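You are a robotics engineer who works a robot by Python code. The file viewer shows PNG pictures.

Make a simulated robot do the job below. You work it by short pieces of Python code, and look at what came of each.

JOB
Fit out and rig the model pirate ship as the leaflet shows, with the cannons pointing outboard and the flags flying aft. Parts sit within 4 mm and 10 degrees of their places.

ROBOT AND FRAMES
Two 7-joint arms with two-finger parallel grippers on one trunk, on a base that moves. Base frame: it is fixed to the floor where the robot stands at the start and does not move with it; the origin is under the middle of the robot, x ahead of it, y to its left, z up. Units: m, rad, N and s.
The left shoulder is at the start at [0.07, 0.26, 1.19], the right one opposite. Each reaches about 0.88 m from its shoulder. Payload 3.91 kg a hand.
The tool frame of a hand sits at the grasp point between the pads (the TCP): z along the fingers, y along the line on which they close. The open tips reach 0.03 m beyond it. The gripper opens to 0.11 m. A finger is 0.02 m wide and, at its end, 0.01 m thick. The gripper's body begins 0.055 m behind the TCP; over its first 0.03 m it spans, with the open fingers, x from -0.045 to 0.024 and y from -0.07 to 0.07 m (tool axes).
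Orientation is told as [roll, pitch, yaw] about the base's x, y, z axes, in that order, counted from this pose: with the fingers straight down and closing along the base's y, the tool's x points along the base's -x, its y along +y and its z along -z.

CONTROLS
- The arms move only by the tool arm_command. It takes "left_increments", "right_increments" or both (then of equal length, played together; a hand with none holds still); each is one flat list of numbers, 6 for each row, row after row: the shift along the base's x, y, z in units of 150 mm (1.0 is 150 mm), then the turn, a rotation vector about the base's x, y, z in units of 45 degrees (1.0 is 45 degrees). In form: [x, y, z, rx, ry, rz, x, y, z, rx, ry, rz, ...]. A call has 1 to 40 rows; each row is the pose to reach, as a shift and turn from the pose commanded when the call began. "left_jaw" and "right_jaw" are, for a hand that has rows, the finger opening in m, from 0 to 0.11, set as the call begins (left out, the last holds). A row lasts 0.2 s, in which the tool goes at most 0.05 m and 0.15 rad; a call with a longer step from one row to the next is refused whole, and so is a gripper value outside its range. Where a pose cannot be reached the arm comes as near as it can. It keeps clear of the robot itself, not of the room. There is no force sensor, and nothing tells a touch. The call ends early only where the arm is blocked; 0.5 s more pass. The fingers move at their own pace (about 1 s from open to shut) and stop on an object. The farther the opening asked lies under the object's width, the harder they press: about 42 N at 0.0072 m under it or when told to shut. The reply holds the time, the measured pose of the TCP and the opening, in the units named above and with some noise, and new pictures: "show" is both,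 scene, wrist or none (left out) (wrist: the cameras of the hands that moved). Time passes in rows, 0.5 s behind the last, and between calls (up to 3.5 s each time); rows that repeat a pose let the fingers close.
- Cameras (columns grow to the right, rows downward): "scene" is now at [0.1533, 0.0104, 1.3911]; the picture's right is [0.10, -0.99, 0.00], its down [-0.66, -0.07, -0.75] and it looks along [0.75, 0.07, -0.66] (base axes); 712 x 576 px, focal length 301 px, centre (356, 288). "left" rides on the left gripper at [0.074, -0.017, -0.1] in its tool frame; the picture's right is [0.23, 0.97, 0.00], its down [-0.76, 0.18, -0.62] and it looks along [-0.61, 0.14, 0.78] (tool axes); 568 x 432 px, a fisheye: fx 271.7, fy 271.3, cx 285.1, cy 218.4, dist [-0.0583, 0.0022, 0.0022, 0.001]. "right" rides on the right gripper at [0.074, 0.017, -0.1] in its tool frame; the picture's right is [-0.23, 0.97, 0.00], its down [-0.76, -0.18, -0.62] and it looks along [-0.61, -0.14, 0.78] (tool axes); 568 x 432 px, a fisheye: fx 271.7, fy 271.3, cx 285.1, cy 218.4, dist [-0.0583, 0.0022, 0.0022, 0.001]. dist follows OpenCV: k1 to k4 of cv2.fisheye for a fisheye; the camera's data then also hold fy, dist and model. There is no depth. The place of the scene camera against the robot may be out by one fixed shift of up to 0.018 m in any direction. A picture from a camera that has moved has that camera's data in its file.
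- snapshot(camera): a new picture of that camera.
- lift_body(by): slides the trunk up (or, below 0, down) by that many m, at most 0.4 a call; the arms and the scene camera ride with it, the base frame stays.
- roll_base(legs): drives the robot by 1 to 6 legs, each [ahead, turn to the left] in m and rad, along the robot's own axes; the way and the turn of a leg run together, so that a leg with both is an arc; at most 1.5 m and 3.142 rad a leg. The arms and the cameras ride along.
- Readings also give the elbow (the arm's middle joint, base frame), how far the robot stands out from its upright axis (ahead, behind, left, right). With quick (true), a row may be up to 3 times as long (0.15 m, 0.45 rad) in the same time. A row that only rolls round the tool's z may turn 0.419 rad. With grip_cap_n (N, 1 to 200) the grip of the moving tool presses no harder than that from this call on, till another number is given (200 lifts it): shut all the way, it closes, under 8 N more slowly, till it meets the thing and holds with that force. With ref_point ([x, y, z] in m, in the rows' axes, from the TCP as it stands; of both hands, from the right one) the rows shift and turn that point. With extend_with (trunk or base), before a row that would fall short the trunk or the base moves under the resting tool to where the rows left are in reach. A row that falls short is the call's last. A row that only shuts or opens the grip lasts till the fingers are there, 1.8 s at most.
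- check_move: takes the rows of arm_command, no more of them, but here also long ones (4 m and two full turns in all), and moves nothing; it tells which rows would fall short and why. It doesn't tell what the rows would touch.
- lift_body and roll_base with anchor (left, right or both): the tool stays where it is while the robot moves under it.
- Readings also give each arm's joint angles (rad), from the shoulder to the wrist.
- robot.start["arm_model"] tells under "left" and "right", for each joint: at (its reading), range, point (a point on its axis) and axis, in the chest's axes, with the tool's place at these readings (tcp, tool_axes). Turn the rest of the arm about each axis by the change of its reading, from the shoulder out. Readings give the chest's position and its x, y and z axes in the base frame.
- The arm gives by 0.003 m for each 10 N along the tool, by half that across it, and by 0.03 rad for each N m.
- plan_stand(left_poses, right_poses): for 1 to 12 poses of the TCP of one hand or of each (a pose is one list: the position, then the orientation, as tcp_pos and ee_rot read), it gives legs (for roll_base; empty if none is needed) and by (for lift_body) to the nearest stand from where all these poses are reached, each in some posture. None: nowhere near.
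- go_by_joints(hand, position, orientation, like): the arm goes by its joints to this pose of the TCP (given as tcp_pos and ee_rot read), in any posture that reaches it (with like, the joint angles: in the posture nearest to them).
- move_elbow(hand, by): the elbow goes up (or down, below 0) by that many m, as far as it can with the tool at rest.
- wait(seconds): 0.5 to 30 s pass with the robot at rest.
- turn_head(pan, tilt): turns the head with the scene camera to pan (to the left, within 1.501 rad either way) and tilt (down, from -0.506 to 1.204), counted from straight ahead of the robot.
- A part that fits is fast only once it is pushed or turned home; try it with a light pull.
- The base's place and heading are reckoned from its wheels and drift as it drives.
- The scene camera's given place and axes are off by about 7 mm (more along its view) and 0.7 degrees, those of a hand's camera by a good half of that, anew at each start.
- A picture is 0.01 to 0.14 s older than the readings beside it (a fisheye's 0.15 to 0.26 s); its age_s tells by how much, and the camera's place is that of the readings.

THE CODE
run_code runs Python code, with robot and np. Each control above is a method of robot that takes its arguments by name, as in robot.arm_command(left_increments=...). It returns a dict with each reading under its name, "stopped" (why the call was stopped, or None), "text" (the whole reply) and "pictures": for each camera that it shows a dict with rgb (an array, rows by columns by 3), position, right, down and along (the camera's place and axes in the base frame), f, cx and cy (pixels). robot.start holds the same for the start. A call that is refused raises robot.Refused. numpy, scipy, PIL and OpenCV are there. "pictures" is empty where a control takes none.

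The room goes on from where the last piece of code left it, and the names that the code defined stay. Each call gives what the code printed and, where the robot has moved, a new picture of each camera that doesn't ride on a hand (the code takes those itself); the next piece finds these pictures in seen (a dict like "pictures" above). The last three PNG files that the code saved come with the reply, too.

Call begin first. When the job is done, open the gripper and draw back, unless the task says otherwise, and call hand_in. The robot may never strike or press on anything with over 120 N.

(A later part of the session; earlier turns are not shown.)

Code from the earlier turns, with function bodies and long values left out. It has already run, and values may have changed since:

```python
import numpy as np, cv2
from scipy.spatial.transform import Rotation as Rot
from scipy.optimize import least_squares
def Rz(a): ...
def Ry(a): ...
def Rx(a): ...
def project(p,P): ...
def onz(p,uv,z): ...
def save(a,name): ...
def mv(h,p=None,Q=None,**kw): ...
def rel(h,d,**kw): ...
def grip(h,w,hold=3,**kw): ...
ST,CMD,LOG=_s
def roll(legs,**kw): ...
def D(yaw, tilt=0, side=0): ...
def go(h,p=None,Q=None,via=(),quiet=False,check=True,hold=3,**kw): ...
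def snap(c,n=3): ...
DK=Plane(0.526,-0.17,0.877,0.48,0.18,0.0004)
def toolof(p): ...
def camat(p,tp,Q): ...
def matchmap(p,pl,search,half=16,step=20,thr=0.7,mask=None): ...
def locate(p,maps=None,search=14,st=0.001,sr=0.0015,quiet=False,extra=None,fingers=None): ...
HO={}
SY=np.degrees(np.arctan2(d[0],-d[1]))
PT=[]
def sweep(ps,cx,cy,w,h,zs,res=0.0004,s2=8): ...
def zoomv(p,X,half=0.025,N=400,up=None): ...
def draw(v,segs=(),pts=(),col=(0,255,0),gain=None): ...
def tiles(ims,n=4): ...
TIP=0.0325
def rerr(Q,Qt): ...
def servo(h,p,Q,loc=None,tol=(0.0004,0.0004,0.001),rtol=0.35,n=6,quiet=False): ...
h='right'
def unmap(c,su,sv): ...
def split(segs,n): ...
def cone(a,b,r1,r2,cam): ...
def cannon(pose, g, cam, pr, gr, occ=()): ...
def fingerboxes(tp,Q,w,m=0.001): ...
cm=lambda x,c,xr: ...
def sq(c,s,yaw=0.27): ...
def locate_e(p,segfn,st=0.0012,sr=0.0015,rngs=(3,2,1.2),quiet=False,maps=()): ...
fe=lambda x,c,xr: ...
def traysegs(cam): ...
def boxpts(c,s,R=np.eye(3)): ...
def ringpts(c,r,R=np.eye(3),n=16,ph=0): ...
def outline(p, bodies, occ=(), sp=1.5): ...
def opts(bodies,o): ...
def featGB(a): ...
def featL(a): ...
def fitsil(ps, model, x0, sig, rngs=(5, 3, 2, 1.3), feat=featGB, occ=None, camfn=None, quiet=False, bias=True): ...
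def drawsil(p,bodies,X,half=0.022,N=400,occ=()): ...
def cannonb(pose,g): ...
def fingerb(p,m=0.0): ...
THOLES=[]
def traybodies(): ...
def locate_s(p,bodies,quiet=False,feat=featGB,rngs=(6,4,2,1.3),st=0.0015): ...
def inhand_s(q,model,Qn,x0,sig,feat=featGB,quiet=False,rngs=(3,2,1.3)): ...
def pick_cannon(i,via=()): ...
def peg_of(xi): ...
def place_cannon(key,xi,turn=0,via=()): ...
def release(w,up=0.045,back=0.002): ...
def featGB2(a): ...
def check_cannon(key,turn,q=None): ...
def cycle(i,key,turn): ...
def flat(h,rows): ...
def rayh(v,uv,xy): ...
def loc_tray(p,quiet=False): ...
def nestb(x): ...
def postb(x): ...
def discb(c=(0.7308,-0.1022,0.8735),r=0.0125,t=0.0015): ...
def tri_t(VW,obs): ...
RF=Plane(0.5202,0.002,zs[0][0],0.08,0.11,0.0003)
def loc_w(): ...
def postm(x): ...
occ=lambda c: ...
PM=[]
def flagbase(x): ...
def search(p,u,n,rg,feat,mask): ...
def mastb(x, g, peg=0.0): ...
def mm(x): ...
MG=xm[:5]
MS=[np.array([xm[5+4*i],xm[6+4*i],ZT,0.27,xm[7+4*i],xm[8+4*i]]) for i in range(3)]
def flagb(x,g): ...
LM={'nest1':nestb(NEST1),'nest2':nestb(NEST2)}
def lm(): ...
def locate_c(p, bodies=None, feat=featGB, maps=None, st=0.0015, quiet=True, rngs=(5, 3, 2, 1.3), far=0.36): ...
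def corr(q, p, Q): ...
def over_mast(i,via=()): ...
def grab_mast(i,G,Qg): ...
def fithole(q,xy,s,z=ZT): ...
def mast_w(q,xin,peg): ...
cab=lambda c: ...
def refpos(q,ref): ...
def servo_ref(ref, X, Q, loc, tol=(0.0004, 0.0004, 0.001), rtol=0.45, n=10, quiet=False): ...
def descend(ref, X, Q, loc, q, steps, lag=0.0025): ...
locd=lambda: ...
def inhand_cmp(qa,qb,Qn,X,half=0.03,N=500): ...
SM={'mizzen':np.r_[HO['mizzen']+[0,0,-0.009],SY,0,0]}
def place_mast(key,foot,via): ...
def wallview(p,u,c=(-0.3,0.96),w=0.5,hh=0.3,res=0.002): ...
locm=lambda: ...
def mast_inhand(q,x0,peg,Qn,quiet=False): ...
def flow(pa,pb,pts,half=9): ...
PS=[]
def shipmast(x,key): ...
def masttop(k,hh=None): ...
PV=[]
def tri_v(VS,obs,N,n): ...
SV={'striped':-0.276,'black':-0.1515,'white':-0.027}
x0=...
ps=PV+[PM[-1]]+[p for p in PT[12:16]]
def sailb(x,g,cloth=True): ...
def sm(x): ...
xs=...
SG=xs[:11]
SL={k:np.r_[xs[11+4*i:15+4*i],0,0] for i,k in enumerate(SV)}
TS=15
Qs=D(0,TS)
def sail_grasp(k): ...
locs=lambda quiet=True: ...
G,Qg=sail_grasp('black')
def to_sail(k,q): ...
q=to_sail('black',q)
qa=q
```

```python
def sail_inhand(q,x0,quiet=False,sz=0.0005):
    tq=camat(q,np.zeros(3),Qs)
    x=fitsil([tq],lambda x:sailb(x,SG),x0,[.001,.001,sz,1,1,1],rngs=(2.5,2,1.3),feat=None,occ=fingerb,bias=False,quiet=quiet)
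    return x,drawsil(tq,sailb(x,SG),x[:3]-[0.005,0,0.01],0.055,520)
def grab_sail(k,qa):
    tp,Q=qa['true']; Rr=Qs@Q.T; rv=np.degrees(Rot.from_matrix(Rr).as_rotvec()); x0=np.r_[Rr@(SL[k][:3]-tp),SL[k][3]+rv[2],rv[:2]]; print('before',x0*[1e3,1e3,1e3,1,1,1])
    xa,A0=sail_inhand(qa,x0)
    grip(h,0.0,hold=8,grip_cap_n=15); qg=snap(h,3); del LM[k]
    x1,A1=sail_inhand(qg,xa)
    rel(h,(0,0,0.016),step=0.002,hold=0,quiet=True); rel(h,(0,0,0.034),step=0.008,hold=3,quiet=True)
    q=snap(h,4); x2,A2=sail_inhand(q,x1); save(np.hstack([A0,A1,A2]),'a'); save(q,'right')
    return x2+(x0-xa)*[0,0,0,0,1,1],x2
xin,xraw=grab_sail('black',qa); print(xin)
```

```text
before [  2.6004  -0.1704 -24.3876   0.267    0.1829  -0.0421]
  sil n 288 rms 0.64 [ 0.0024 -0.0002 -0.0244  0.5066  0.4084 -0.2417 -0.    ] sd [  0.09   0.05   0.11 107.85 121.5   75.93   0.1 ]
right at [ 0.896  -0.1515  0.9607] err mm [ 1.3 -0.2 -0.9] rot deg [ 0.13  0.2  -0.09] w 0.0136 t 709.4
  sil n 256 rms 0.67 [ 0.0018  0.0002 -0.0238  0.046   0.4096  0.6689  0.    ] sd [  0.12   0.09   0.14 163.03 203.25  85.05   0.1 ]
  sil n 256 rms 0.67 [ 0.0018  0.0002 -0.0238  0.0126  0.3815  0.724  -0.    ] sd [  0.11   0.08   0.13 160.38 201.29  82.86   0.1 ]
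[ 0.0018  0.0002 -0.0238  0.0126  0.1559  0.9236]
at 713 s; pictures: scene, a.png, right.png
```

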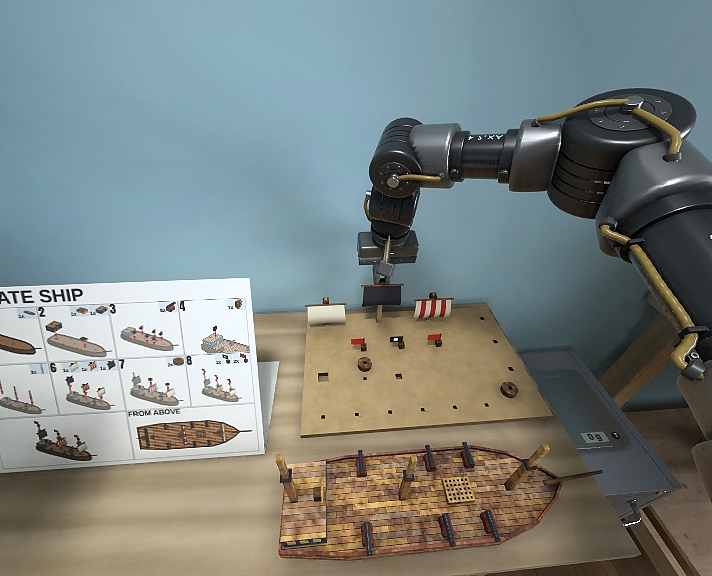

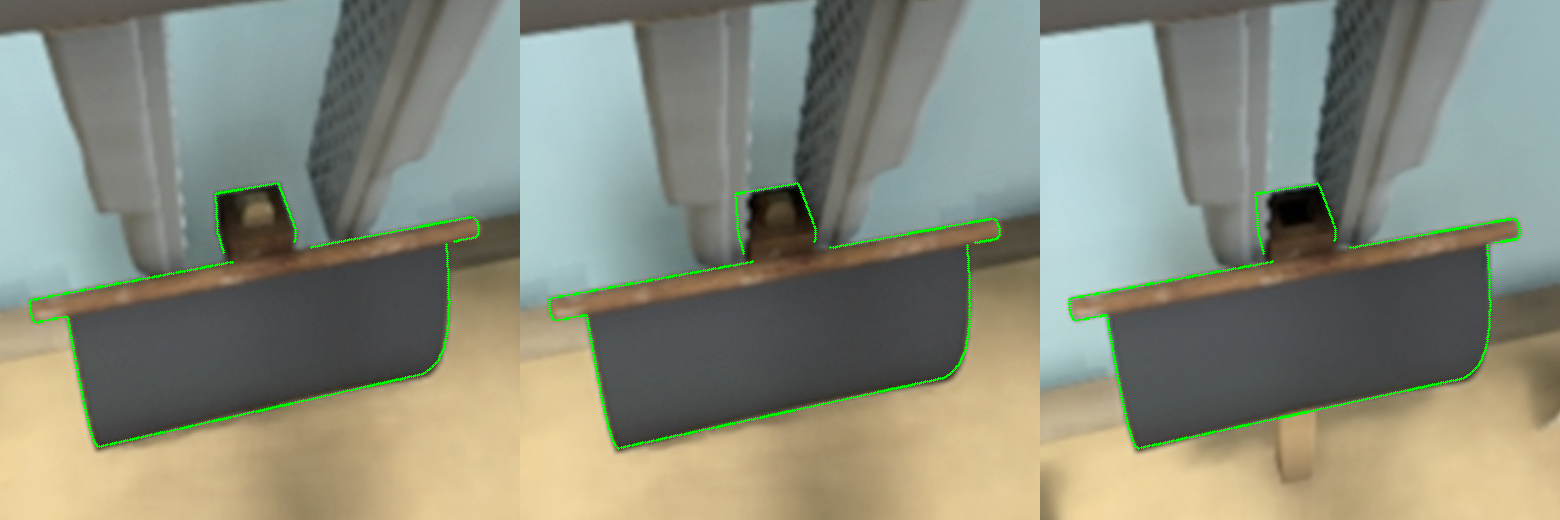

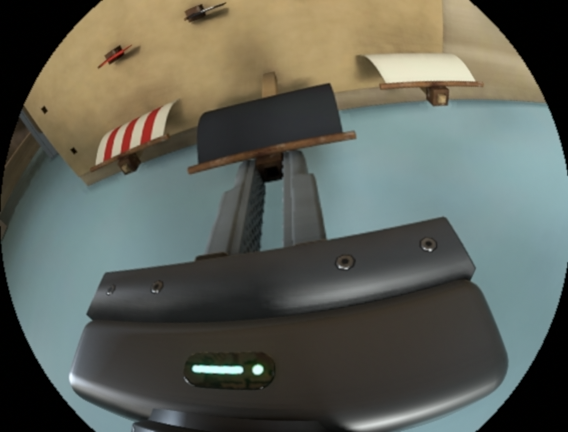

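```python
Qp=Rz(90+SY)@Qs
def carry_back(v0):
    go(h,(0.76,v0,1.17),Qp,via=[((0.84,v0,1.06),None)],quiet=True)
    roll([[-0.12,0]])
def mast_lm(k): return shipmast(SM[k],k)
def held_occ(q,bodies,Qn):
    tp,Q=toolof(q); Rr=Q@Qn.T; return [tp+b@Rr.T for b in bodies]
def over_top(k,ref,Qp,held,Qn,hh=0.088):
    X=masttop(k); go(h,X-Qp@ref+[0,0,hh],Qp,quiet=True)
    q=locate(snap(h,4),st=0.002); go(h,*corr(q,X-Qp@ref+[0,0,hh],Qp),quiet=True); q=locate(snap(h,4),st=0.002)
    x=fitsil([q],lambda x:shipmast(x,k),SM[k],[1e-4,1e-4,1e-5,0.3,1,1],rngs=(3,2,1.3),feat=None,occ=lambda c:fingerb(c)+held_occ(c,held,Qn),bias=False)
    old=SM[k]; SM[k]=x; X2=masttop(k); SM[k]=old; print('top moved',(X2-X)*1e3)
    save(drawsil(q,shipmast(x,k),X-[0,0,0.03],0.045,700),'a'); save(q,'right'); return q,x
carry_back(-0.12)
held=sailb(xraw,SG); ref=Qs.T@np.array([0.0022,0.0,-0.0361])
go(h,(0.56,0.0,1.18),Qp,quiet=True)
q,xm_=over_top('mizzen',ref,Qp,held,Qs)
```

```text
roll None [0.1188, -0.0412, 0.458] [0.3115, 0.3513, 1.2186] [0.657, 0.0408, 1.1693]
  loc n 8 / 9 med 0.12 tool [0.5162 0.0107 1.1754] -cmd [-3.6 -3.4 -1. ] [ 0.11 -0.18  0.08] -read [-0.6 -1.6 -0.7]
  loc n 5 / 5 med 0.21 tool [0.5191 0.0144 1.1762] -cmd [-4.4 -3.1 -1.2] [ 0.23 -0.33  0.21] -read [-0.7 -1.3 -1.2]
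  sil n 72 rms 0.61 [ 0.5203  0.0161  0.9062 -0.6183  0.3781 -0.1222  0.    ] sd [  0.09   0.1    0.01 291.06  76.77  56.62   0.1 ]
top moved [ 0.1449 -1.2035 -0.0022]
at 723 s; pictures: scene, a.png, right.png
```

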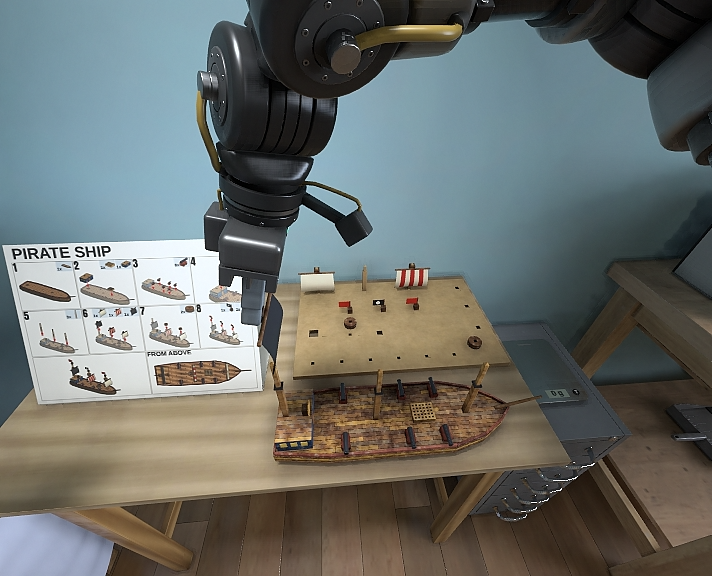

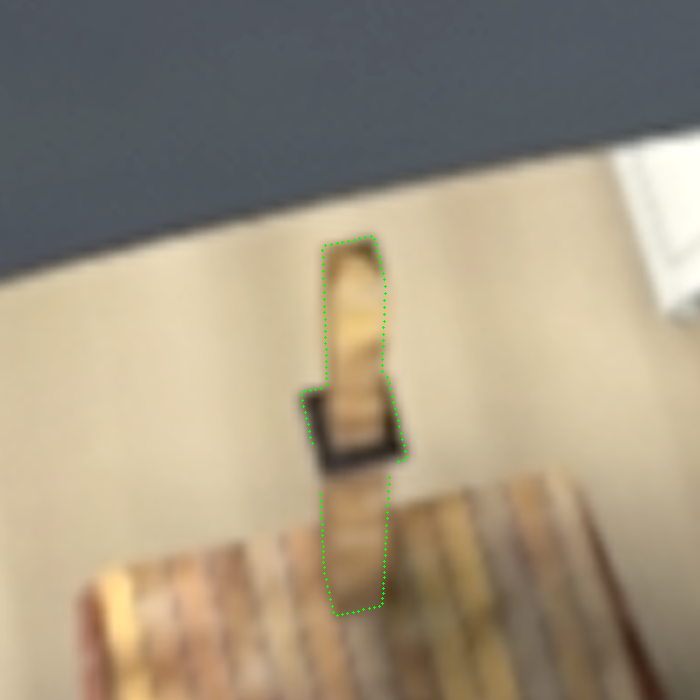

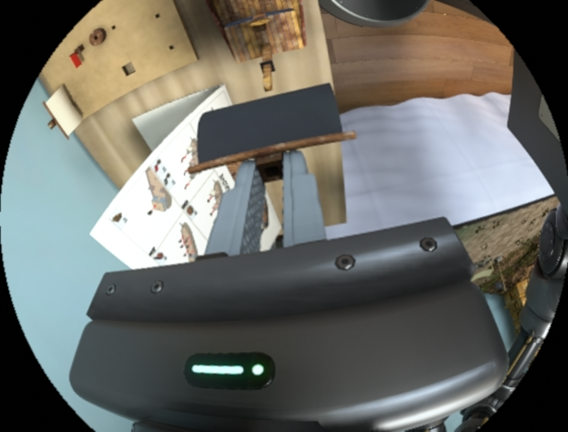

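```python
rp=[PS[3],PS[4],PS[5],PS[2]]
zs=sweep(rp,0.545,0.002,0.04,0.025,np.arange(0.909,0.917,0.0002),res=0.0004); print(zs[0])
# keep the sharp old roof map, and find where the roof lies now
for p in rp:
    m=matchmap(p,RF,8); 
    if len(m): d=np.array([onz(p,uv,RF.z) for uv in m[:,3:]])-m[:,:3]; print(len(m),np.round(np.median(d,0)*1e3,2),np.round((p['position']-HO['mizzen'])*1e3))
def roof_fit(ps):
    M=[(p,matchmap(p,RF,8)) for p in ps]; c=np.array([RF.cx,RF.cy,RF.z])
    f=lambda x:np.concatenate([(project(p,(m[:,:3]-c)@Rz(x[3]).T+c+x[:3])-m[:,3:]).ravel()/0.2 for p,m in M if len(m)])
    return least_squares(f,np.zeros(4),loss='cauchy',x_scale=[1e-3]*3+[1]).x
xr=roof_fit(rp); print(xr*[1e3,1e3,1e3,1])
```

```text
[0.9126 0.9355 2.    ]
56 [0.09 0.26 0.  ] [ 200. -118.  275.]
64 [0.12 0.54 0.  ] [201. -55. 267.]
67 [0.01 0.26 0.  ] [  71. -218.  286.]
[-0.07    0.4656 -0.2705 -0.0229]
at 723 s; pictures: none, as the robot has not moved
```

```python
RF.cx+=xr[0]; RF.cy+=xr[1]; RF.z+=xr[2]; HO['mizzen']=HO['mizzen']+xr[:3]; HO['wheel']=HO['wheel']+xr[:3]
a=np.round(RF.px(np.array([[0.527,0.03,0],[0.514,0.009,0]]))).astype(int); RF.mask[a[0,1]:a[1,1],a[0,0]:a[1,0]]=0
MAPS=[DK,RF]
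HELD={'b':held,'Q':Qs}
_fingerb0=fingerb
def fingerb(p,m=0.0):
    B=_fingerb0(p,m)
    return B+(held_occ(p,HELD['b'],HELD['Q']) if HELD.get('on') else [])
def locship(quiet=True,extra=()):
    HELD['on']=True
    try: return locate_c(snap(h,3),bodies=traybodies()+[b for k,v in LM.items() if k[:4] in('nest','flag') for b in v]+list(extra),quiet=quiet,st=0.002,rngs=(4,3,2,1.3),far=0.42)
    finally: HELD['on']=False
X=masttop('mizzen'); q=locship(False)
x=fitsil([q],lambda x:shipmast(x,'mizzen'),SM['mizzen'],[1e-4,1e-4,1e-5,0.3,1,1],rngs=(3,2,1.3),feat=None,occ=lambda c:fingerb(c)+held_occ(c,held,Qs),bias=False)
go(h,*corr(q,X-Qp@ref+[0,0,0.008],Qp),step=0.015,quiet=True); q=locship(False)
q=servo_ref(ref,X+[0,0,0.004],Qp,locship,tol=(0.0005,0.0005,0.001))
def scenezoom(X,half=0.04,N=600):
    s=snap('scene',5); return draw(zoomv(s,np.array(X)+SOFF,half,N))
SOFF=np.array([0,0.011,0]); save(scenezoom(X),'a'); save(q,'right')
```

```text
locc n 0 73 rms 0.52 tool [0.5192 0.0145 1.1768] -cmd [-4.3 -3.  -0.5] -read [-0.6 -1.2 -0.6] [-0.01  0.02 -0.01]
  sil n 72 rms 0.60 [ 0.5203  0.0161  0.9062 -0.6074  0.1757 -0.0516  0.    ] sd [  0.09   0.1    0.01 291.35  78.02  56.83   0.1 ]
  locc n 103 83 rms 0.50 tool [0.5207 0.0149 1.0975] -cmd [-3.5 -2.2  0.6] -read [-1.3 -0.9 -0.6] [-0.02 -0.05 -0.04]
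  servo 0 n 186 [0.83 0.66 5.06] [-0.19  0.02 -0.16]
  servo 1 n 190 [ 0.15 -0.04  0.53] [-0.1   0.07 -0.19]
at 726 s; pictures: scene, a.png, right.png
```

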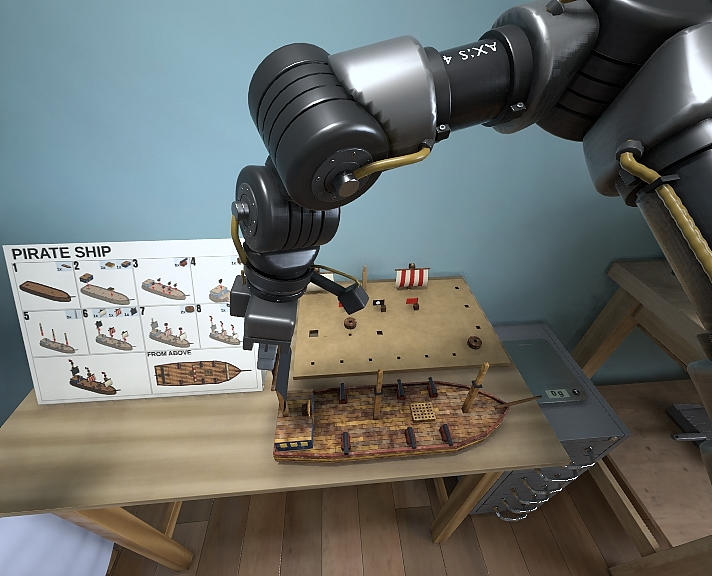

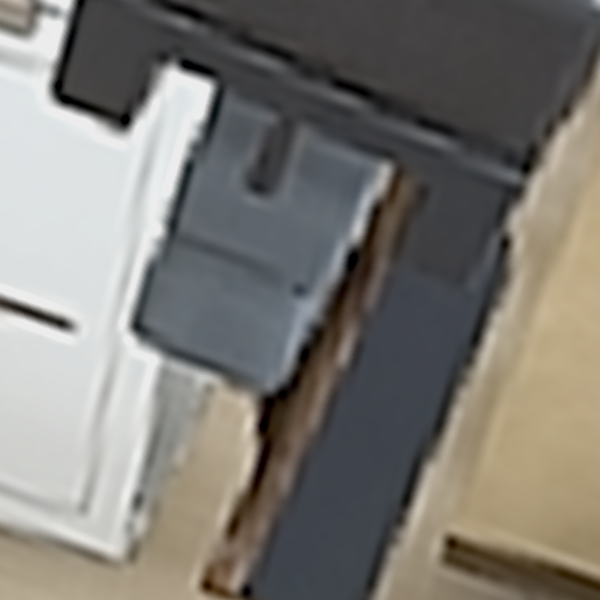

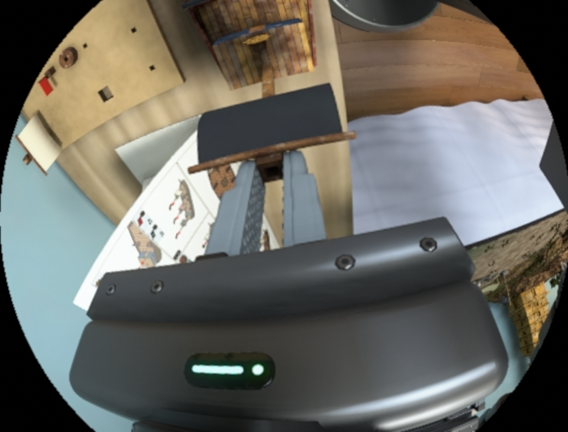

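```python
q0=q
q,lg=descend(ref,X,Qp,locship,q,[0.006,0.003,0.003,0.004,0.005])
save(inhand_cmp(q0,q,Qs,(0.002,0,-0.024),0.03),'a')
```

```text
down 6.0 n 207 true [ 0.9   0.82 -1.88] [-0.19  0.1  -0.15] lag -0.4
  down 9.0 n 202 true [ 1.28  0.94 -4.74] [-0.16  0.18 -0.13] lag -0.3
  down 12.0 n 202 true [ 0.69  0.62 -7.71] [-0.04  0.08 -0.17] lag -0.2
  down 16.0 n 204 true [  0.45   0.82 -12.36] [-0.17  0.1  -0.17] lag -0.9
  down 21.0 n 199 true [  0.97   0.21 -17.67] [-0.13  0.05 -0.19] lag -1.2
at 733 s; pictures: scene, a.png
```

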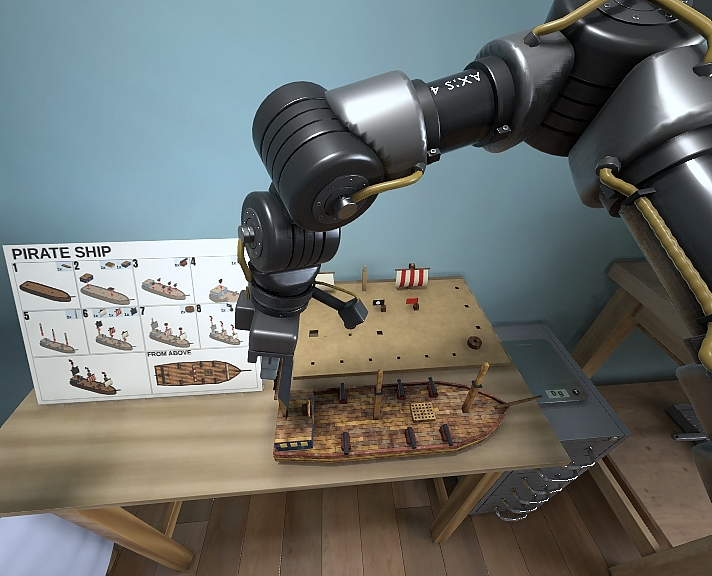

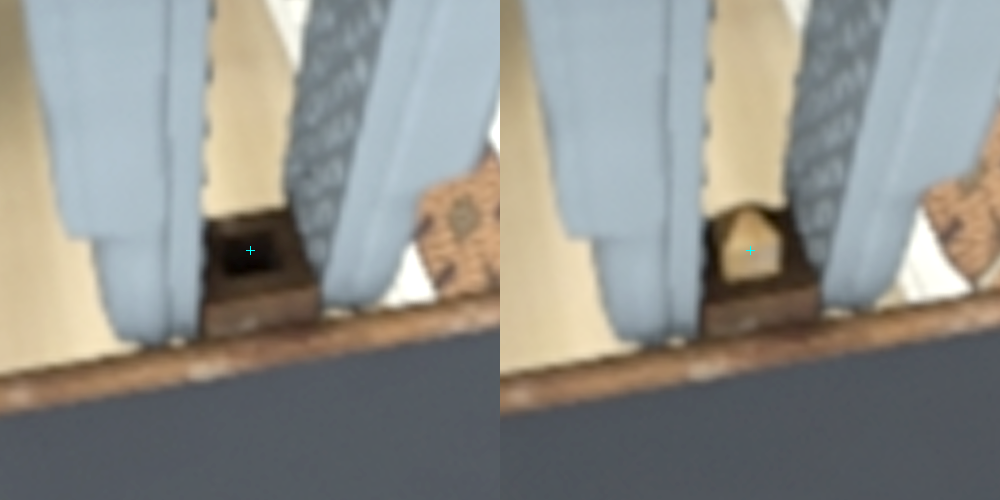

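```python
def slide(ref,X,Qp,loc,q,depth,stepz=0.008,over=0.0025):
    # X: the mast's top. Goes down to the given depth with sideways corrections, then a little further till it lags
    P=refpos(q,ref); zc=P[2]; off=CMD[h][0][2]-zc; zend=X[2]-depth; lg=0
    while True:
        d=min(stepz,zc-zend-0.002) if zc-zend>0.0025 else 0.0022
        e=(P-X)[:2]; c=-0.6*e*(np.abs(e)>0.0004); zc-=d
        mv(h,np.r_[CMD[h][0][:2]+c,zc+off],step=0.002,hold=3,quiet=True); q=loc(); P=refpos(q,ref); lg=P[2]-zc
        print('  to %.1f'%((zc-X[2])*1e3),'n',q.get('ninl'),'true',np.round((P-X)*1e3,2),np.round(rerr(q['true'][1],Qp),2),'lag %.1f'%(lg*1e3))
        if lg>over or zc<zend-0.005: break
    return q,lg,X[2]-P[2]
q,lg,dep=slide(ref,X,Qp,locship,q,MG[4]-MG[1]); print(dep,MG[4]-MG[1])
save(inhand_cmp(q0,q,Qs,(0.002,0,-0.024),0.05),'a')
```

```text
to -25.7 n 194 true [ -0.65   0.6  -24.48] [-0.08  0.   -0.21] lag 1.2
  to -33.7 n 188 true [ -0.31   0.1  -34.59] [-0.12  0.05 -0.18] lag -0.9
  to -41.7 n 180 true [  0.29   0.47 -41.2 ] [-0.04  0.09 -0.17] lag 0.5
  to -49.7 n 174 true [  0.08  -0.13 -48.29] [-0.11  0.02 -0.18] lag 1.4
  to -52.2 n 170 true [  0.33  -0.98 -51.01] [-0.15  0.03 -0.18] lag 1.2
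  to -54.4 n 168 true [  0.27   0.15 -52.66] [-0.11  0.01 -0.16] lag 1.8
  to -56.6 n 170 true [ -0.15  -0.02 -53.29] [-0.01 -0.05 -0.22] lag 3.3
0.05329303337490998 0.054215978599619644
at 743 s; pictures: scene, a.png
```

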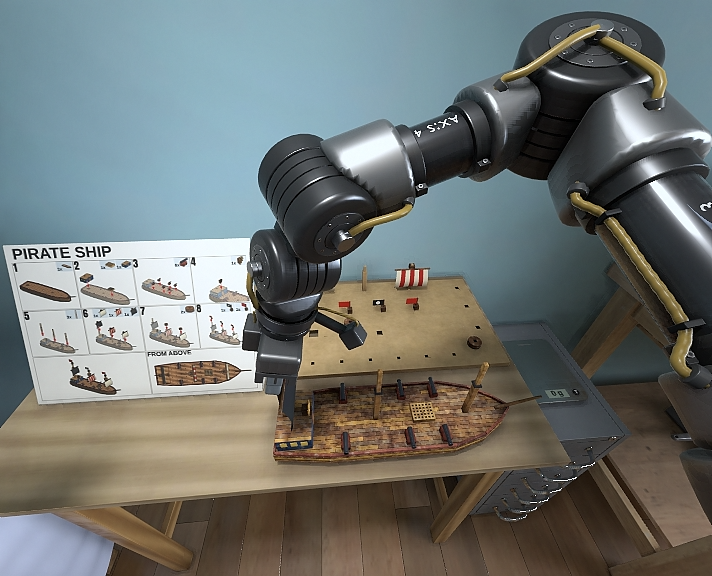

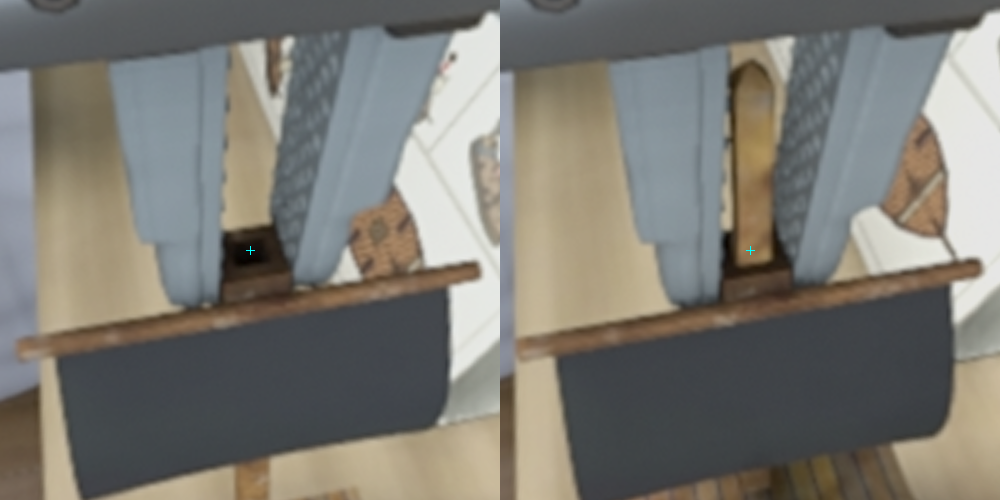

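```python
def release_sail():
    rel(h,(0,0,0.0022),step=0.0015,hold=0,quiet=True); grip(h,0.03,hold=4,quiet=True); rel(h,(0,0.0015,0.012),step=0.004,hold=0,quiet=True); rel(h,(0,0,0.068),step=0.015,hold=3,quiet=True)
def sail_on(k): return np.r_[masttop(k,MG[1]+SG[1]),90+SY,0,0]
release_sail()
ims=[]
for p,Q in [(None,None),((0.60,0.0,1.12),D(185,25))]:
    go(h,p,Q,quiet=True); q=locate(snap(h,4),st=0.002); PS.append(q); ims.append(drawsil(q,sailb(sail_on('mizzen'),SG)+mast_lm('mizzen'),sail_on('mizzen')[:3]-[0,0.005,0.01],0.06,600))
save(np.hstack(ims),'a')
```

```text
loc n 40 / 46 med 0.12 tool [0.5222 0.0154 1.1134] -cmd [-1.  -2.5 -0.7] [ 0.   -0.18 -0.01] -read [-0.  -0.5 -0. ]
  loc n 173 / 188 med 0.14 tool [ 0.5966 -0.001   1.1198] -cmd [-3.4 -1.  -0.2] [ 0.19  0.26 -0.08] -read [ 0.3  0.3 -1.3]
at 752 s; pictures: scene, a.png
```

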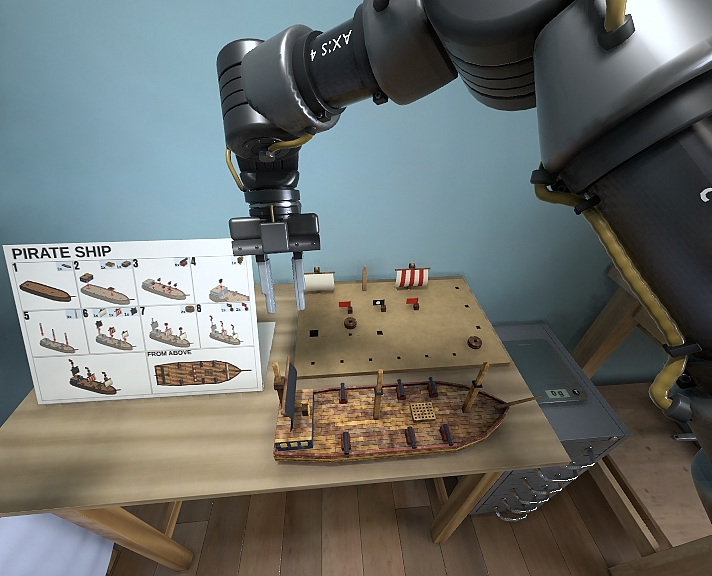

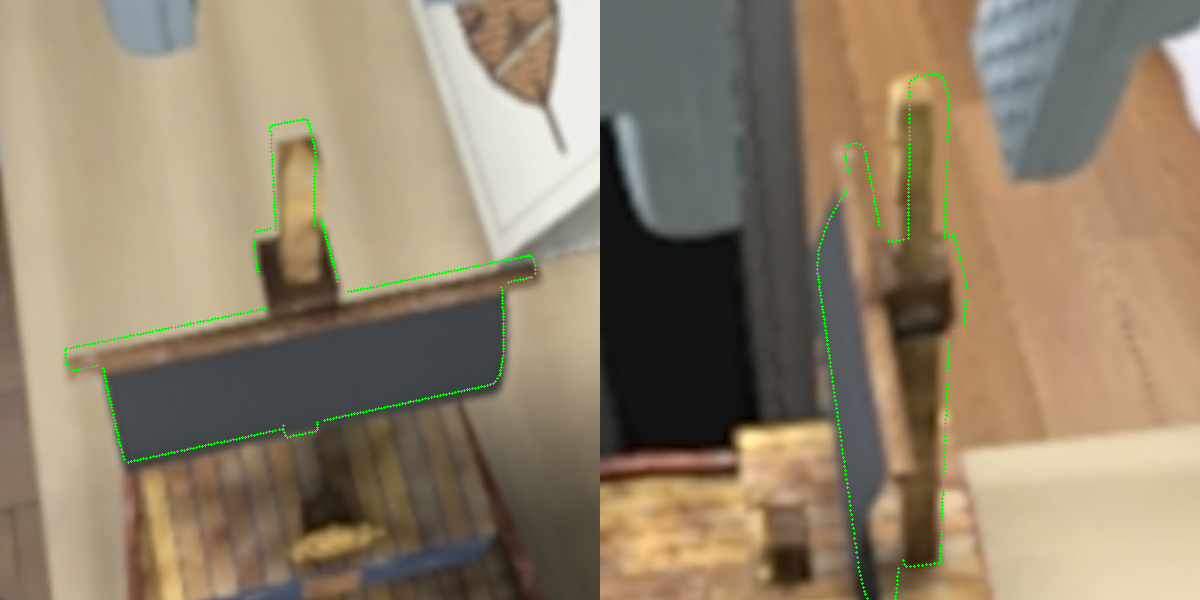

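```python
def rig(x,k,dz=0.0,nest=False,flag=False,ds=(0,0)):
    # mast pose x (pivoting in its socket), with the sail on the collar
    R=Rx(x[4])@Ry(x[5]); top=lambda hh:np.array(x[:3])+R@[0,0,hh]
    B=shipmast(x,k)+sailb(np.r_[top(MG[1]+SG[1]+dz),90+x[3],x[4]+ds[0],x[5]+ds[1]],SG)
    return B
ps=PS[-2:]
x=fitsil(ps,lambda x:rig(x[:6],'mizzen',x[6],ds=x[7:9]),np.r_[SM['mizzen'][:3],SY,1.2,0,0,0,0],[3e-4,3e-4,1e-5,1.5,1,1,.002,1.5,1.5],rngs=(3,2,1.3),feat=None,occ=fingerb,bias=False)
t0=masttop('mizzen'); SM0={k:v.copy() for k,v in SM.items()}; SM['mizzen']=x[:6]; print((masttop('mizzen')-t0)*1e3,(masttop('mizzen')-HO['mizzen'])*1e3)
save(np.hstack([drawsil(p,rig(x[:6],'mizzen',x[6],ds=x[7:9]),sail_on('mizzen')[:3]-[0,0.005,0.01],0.06,600) for p in ps]),'a')
```

```text
sil n 442 rms 0.76 [ 0.5202  0.016   0.9062  0.5574  1.1131  0.0371  0.0008 -1.2209  0.6304 -0.    ] sd [  0.21   0.12   0.01  90.5   63.6   97.39   0.12  98.04 209.85   0.1 ]
[ 0.4023 -3.1322 -0.0264] [ -0.1705  -2.7162 138.1238]
at 752 s; pictures: a.png
```

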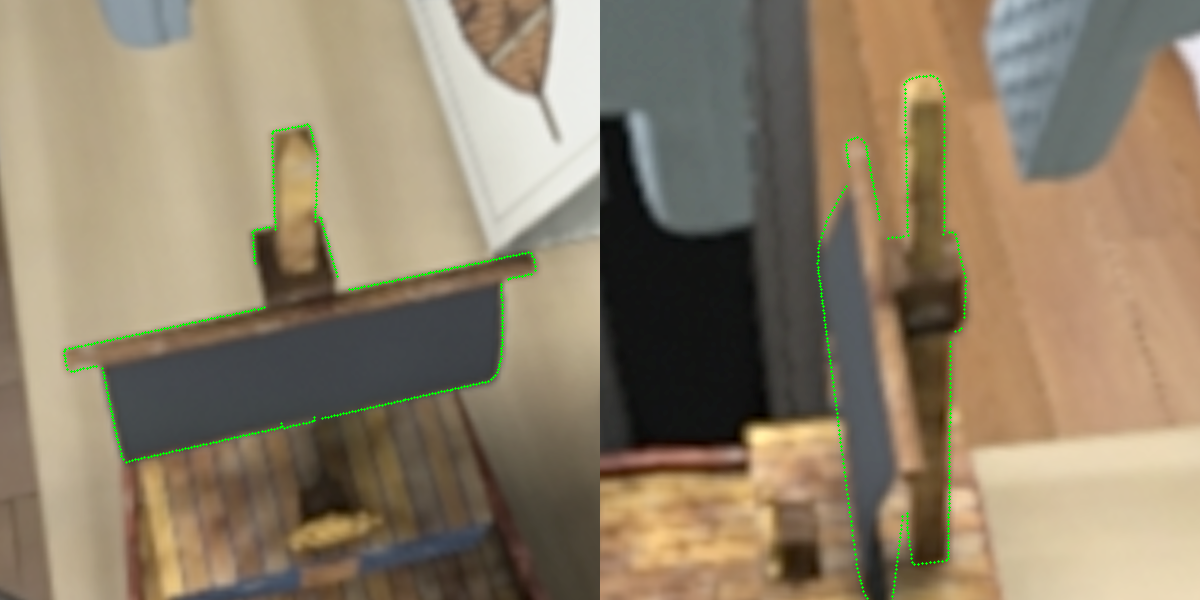

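```python
def fetch_sail(k):
    v0=SL[k][1]
    go(h,(0.62,min(v0,-0.12),1.15),D(90,10),via=[(CMD[h][0]*[1,1,0]+[0,0,1.15],None)],quiet=True)
    roll([[0.12,0]])
    G,Qg=sail_grasp(k)
    go(h,G+[0,0,0.035],Qg,via=[((0.80,v0,1.08),D(30,15))],jaw=0.03); q=locs(False)
    save(drawsil(q,lm(),SL[k][:3]-[0.02,0,0.03],0.1,700),'b'); return q
q=fetch_sail('striped')
```

```text
roll None [0.2192, 0.0094, 0.462] [0.4165, 0.4044, 1.2189] [0.7772, -0.0396, 1.1507]
right -> [ 0.8944 -0.2755  0.9963] err [-1.3 -1.7  1.2] [-0.06  0.16  0.1 ] w 0.0297 q [ 1.99  0.63 -2.15  1.55 -1.12  0.11  2.65]
  locc n 390 0 rms 0.94 tool [ 0.893  -0.2756  0.9949] -cmd [-1.4 -0.1 -1.4] -read [2.5 1.3 0.4] [-0.19  0.17  0.19]
at 761 s; pictures: scene, b.png
```

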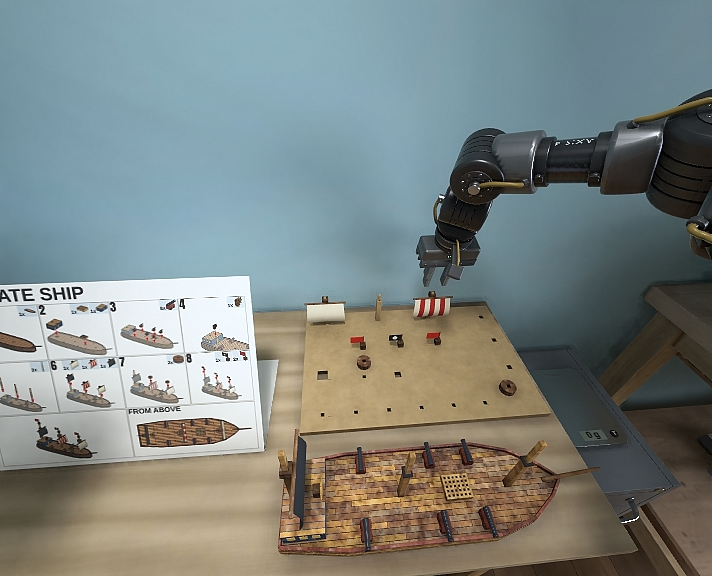

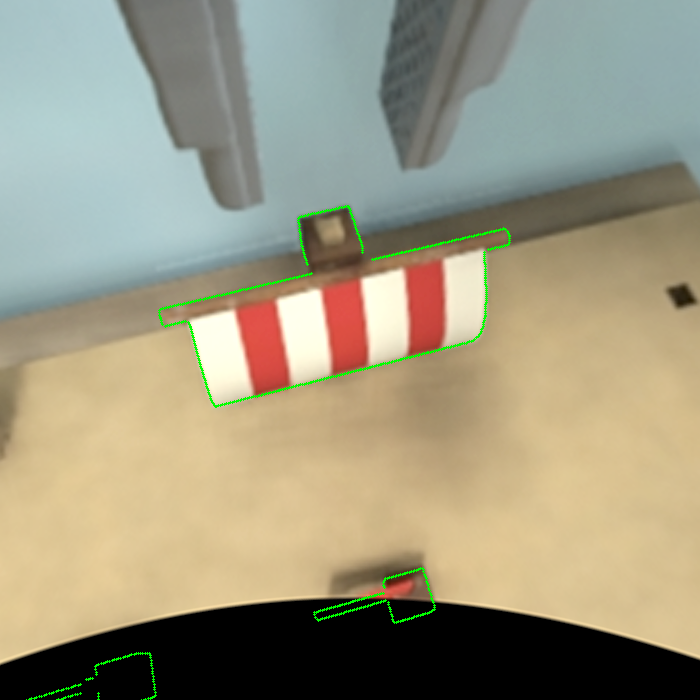

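```python
hole,s_=fithole(q,MS[2][:2],0.009); THOLES.append((tuple(hole),0.009))
qa=to_sail('striped',q)
xin,xraw=grab_sail('striped',qa)
```

```text
sil n 20 rms 0.21 [ 0.8888 -0.4101  0.0091  0.    ] sd [0.16 0.16 0.22 0.1 ]
  servo 0 n 429 [-0.48  0.43  0.76] [-0.33 -0.24 -0.4 ]
  servo 0 n 410 [0.9  1.4  0.46] [-0.23 -0.34 -0.37]
  servo 1 n 416 [ 0.06 -0.77 -0.46] [0.19 0.18 0.09]
  servo 2 n 413 [-0.56 -0.49  0.87] [ 0.27 -0.09  0.06]
before [  3.2731   0.344  -25.3551  -0.0269  -0.2731   0.0924]
  sil n 286 rms 0.63 [ 0.0037  0.0004 -0.0256  0.0607 -0.4933  0.9282 -0.    ] sd [  0.1    0.05   0.11 112.8  128.02  76.49   0.1 ]
right at [ 0.8925 -0.2784  0.9646] err mm [-2.3 -2.1  1.8] rot deg [-0.23  0.19  0.33] w 0.0136 t 769.0
  sil n 253 rms 0.66 [ 0.0032  0.0004 -0.0251 -0.2818  0.1972  0.6503 -0.    ] sd [  0.12   0.1    0.14 179.73 227.68  83.31   0.1 ]
  sil n 253 rms 0.68 [ 0.0031  0.0003 -0.025  -0.0054  0.3158  0.8356 -0.    ] sd [  0.12   0.09   0.14 173.5  219.38  81.8    0.1 ]
at 773 s; pictures: scene, a.png, right.png
```

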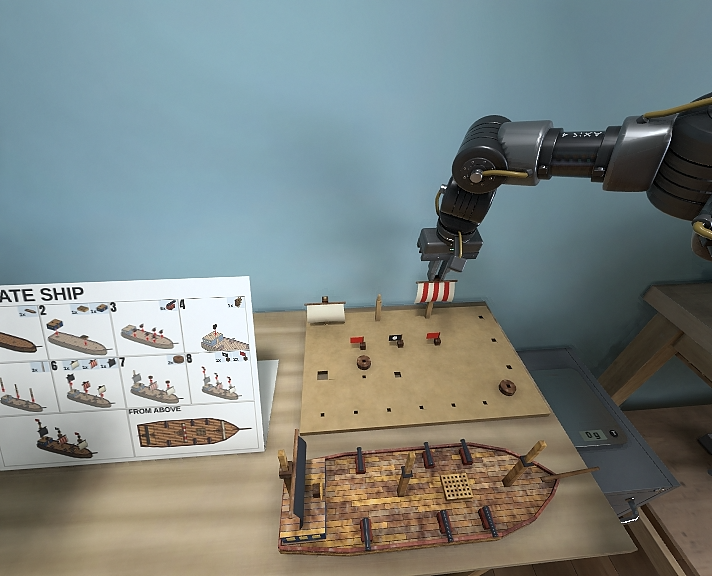

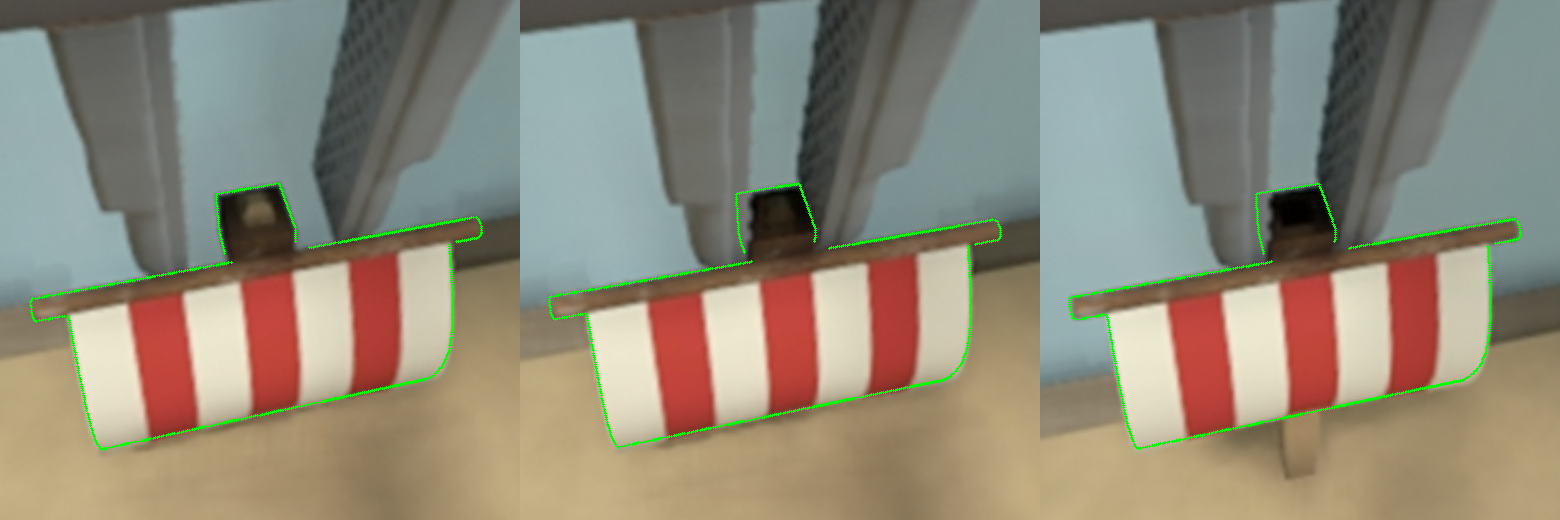

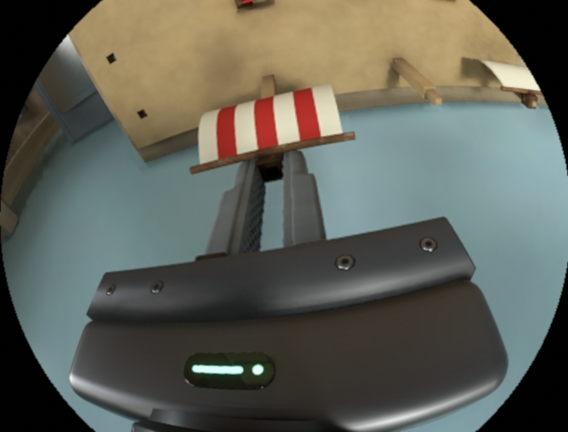

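```python
def hang_start(k,xraw,v0):
    held=sailb(xraw,SG); HELD['b']=held; ref=Qs.T@np.array([xraw[0]+0.0003,0.0001,xraw[2]-0.0003-0.012]); X=masttop(k)
    carry_back(v0)
    go(h,X-Qp@ref+[0,0,0.088],Qp,via=[((0.58,X[1],1.165),None)],quiet=True)
    q=locate(snap(h,3),search=24,st=0.005); go(h,*corr(q,X-Qp@ref+[0,0,0.088],Qp),quiet=True); q=locship(False)
    x=fitsil([q],lambda x:shipmast(x,k),SM[k],[1e-4,1e-4,1e-5,0.3,1,1],rngs=(3,2,1.3),feat=None,occ=lambda c:fingerb(c)+held_occ(c,held,Qs),bias=False)
    save(drawsil(q,shipmast(SM[k],k),X-[0,0,0.03],0.045,500),'b')
    if np.abs(x[4:]-SM[k][4:]).max()>0.7: raise RuntimeError('mast leans')
    go(h,*corr(q,X-Qp@ref+[0,0,0.008],Qp),step=0.015,quiet=True)
    q0=servo_ref(ref,X+[0,0,0.004],Qp,locship,tol=(0.0005,0.0005,0.001))
    q,lg=descend(ref,X,Qp,locship,q0,[0.006,0.003,0.003,0.004,0.005])
    save(inhand_cmp(q0,q,Qs,(0.002,0,-0.024),0.03),'a'); return q0,q,ref,X
q0,q,ref,X=hang_start('main',xraw,-0.2)
```

```text
roll None [0.1132, -0.0406, 0.461] [0.3083, 0.3517, 1.2189] [0.6797, -0.033, 1.1697]
  loc n 118 / 126 med 0.11 tool [ 0.5184 -0.1394  1.1463] -cmd [-2.2 -2.4  0.3] [ 0.19 -0.29 -0.2 ] -read [-0.5 -1.7  0.1]
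  locc n 23 123 rms 0.42 tool [ 0.5195 -0.1375  1.1463] -cmd [-3.2 -2.9  0.6] -read [-0.1 -0.8  0.5] [-0.   -0.02  0.05]
  sil n 78 rms 1.01 [ 0.5207 -0.1337  0.8746  0.8923 -1.5     0.0419  0.    ] sd [  0.09   0.1    0.01 295.81  91.2   65.87   0.1 ]
Traceback (most recent call last):
  File "code105", line 14, in <module>
    q0,q,ref,X=hang_start('main',xraw,-0.2)
               ~~~~~~~~~~^^^^^^^^^^^^^^^^^^
  File "code105", line 9, in hang_start
    if np.abs(x[4:]-SM[k][4:]).max()>0.7: raise RuntimeError('mast leans')
                                          ^^^^^^^^^^^^^^^^^^^^^^^^^^^^^^^^
RuntimeError: mast leans
at 782 s; pictures: scene, b.png
```

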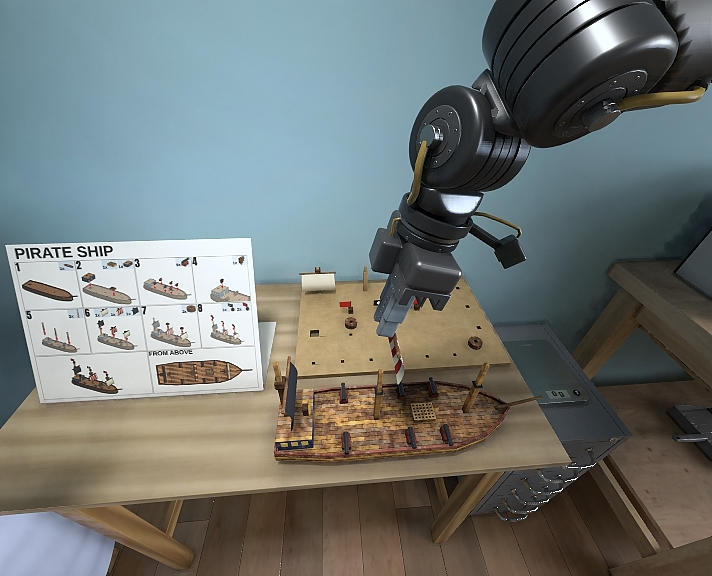

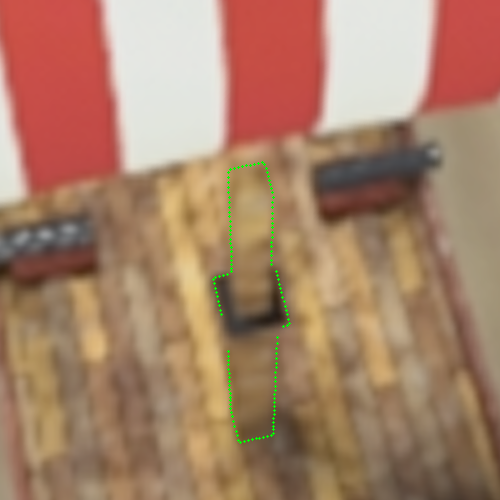

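```python
def hang_on(k,xraw):
    ref=Qs.T@np.array([xraw[0]+0.0003,0.0001,xraw[2]-0.0003-0.012]); X=masttop(k); q=locship()
    go(h,*corr(q,X-Qp@ref+[0,0,0.008],Qp),step=0.015,quiet=True)
    q0=servo_ref(ref,X+[0,0,0.004],Qp,locship,tol=(0.0005,0.0005,0.001))
    q,lg=descend(ref,X,Qp,locship,q0,[0.006,0.003,0.003,0.004,0.005])
    save(inhand_cmp(q0,q,Qs,(0.002,0,-0.024),0.03),'a'); return q0,q,ref,X
q0,q,ref,X=hang_on('main',xraw)
```

```text
servo 0 n 293 [-0.01  1.51  3.76] [ 0.09 -0.23 -0.13]
  servo 1 n 282 [ 0.37  0.45 -1.25] [ 0.03 -0.2  -0.14]
  servo 2 n 304 [0.45 0.03 0.23] [ 0.01 -0.18 -0.13]
  down 6.0 n 302 true [ 0.73 -0.17 -1.17] [ 0.04 -0.25 -0.14] lag 0.6
  down 9.0 n 315 true [-0.27 -0.02 -3.22] [ 0.03 -0.23 -0.14] lag 1.5
  down 12.0 n 310 true [-0.5  -0.77 -7.05] [-0.03 -0.23 -0.15] lag 0.7
  down 16.0 n 308 true [ -0.25  -0.79 -10.74] [ 0.11 -0.25 -0.15] lag 1.0
  down 21.0 n 324 true [ -0.64  -0.39 -15.38] [ 0.05 -0.21 -0.13] lag 1.4
at 792 s; pictures: scene, a.png
```

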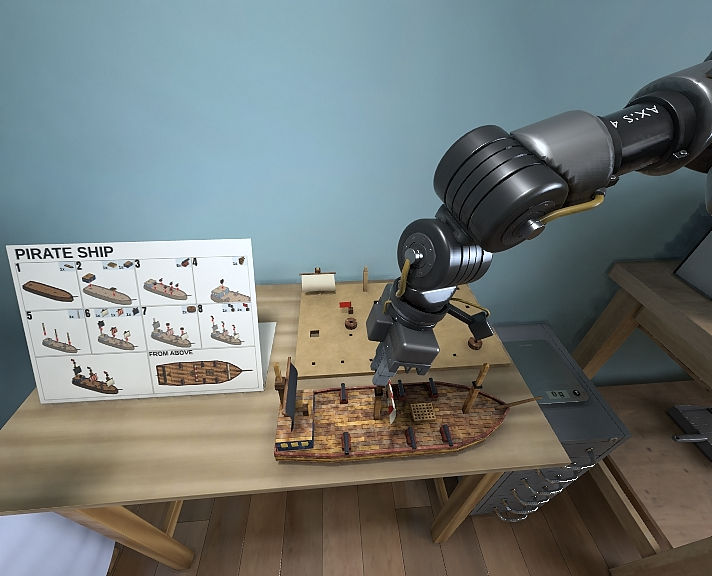

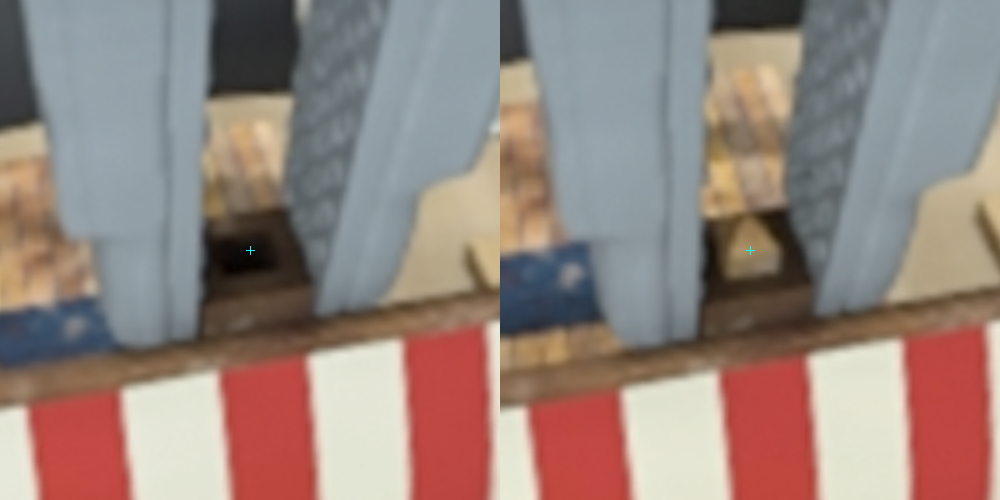

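```python
q,lg,dep=slide(ref,X,Qp,locship,q,MG[4]-MG[1]); print(dep)
if dep>0.052:
    release_sail(); q=locate(snap(h,4),st=0.002); PS.append(q)
    save(drawsil(q,rig(SM['main'],'main'),sail_on('main')[:3]-[0,0.005,0.01],0.06,600),'a')
    q=fetch_sail('white')
```

```text
to -23.4 n 379 true [  0.16  -0.94 -23.84] [ 0.05 -0.21 -0.14] lag -0.5
  to -31.4 n 376 true [  1.01  -0.39 -32.3 ] [ 0.09 -0.23 -0.15] lag -0.9
  to -39.4 n 370 true [ -0.42  -0.78 -40.58] [ 0.06 -0.22 -0.15] lag -1.2
  to -47.4 n 355 true [ -0.25  -0.3  -48.16] [ 0.05 -0.2  -0.15] lag -0.8
  to -52.2 n 361 true [ -0.06   0.76 -51.59] [ 0.02 -0.25 -0.15] lag 0.6
  to -54.4 n 365 true [ -0.28   0.91 -52.37] [ 0.08 -0.27 -0.15] lag 2.0
  to -56.6 n 364 true [ -0.45   0.71 -53.13] [ 0.22 -0.35 -0.13] lag 3.5
0.053133134798788895
  loc n 83 / 103 med 0.16 tool [ 0.5202 -0.1358  1.0822] -cmd [-3.3 -1.4 -0.2] [ 0.16 -0.29  0.01] -read [ 0.5  0.3 -0.2]
roll None [0.2214, 0.006, 0.46] [0.4172, 0.4044, 1.2177] [0.7343, 0.1072, 1.1508]
right -> [ 0.8918 -0.0267  0.9964] err [-2.6  0.4  1.8] [ 0.   -0.13  0.11] w 0.0296 q [ 1.87  0.04 -2.03  1.16 -1.2   0.2   2.88]
  locc n 439 0 rms 0.78 tool [ 0.8879 -0.0249  0.9961] -cmd [-3.9  1.9 -0.3] -read [ 0.4  1.1 -1.8] [ 0.04  0.17 -0.03]
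at 815 s; pictures: scene, a.png, b.png
```

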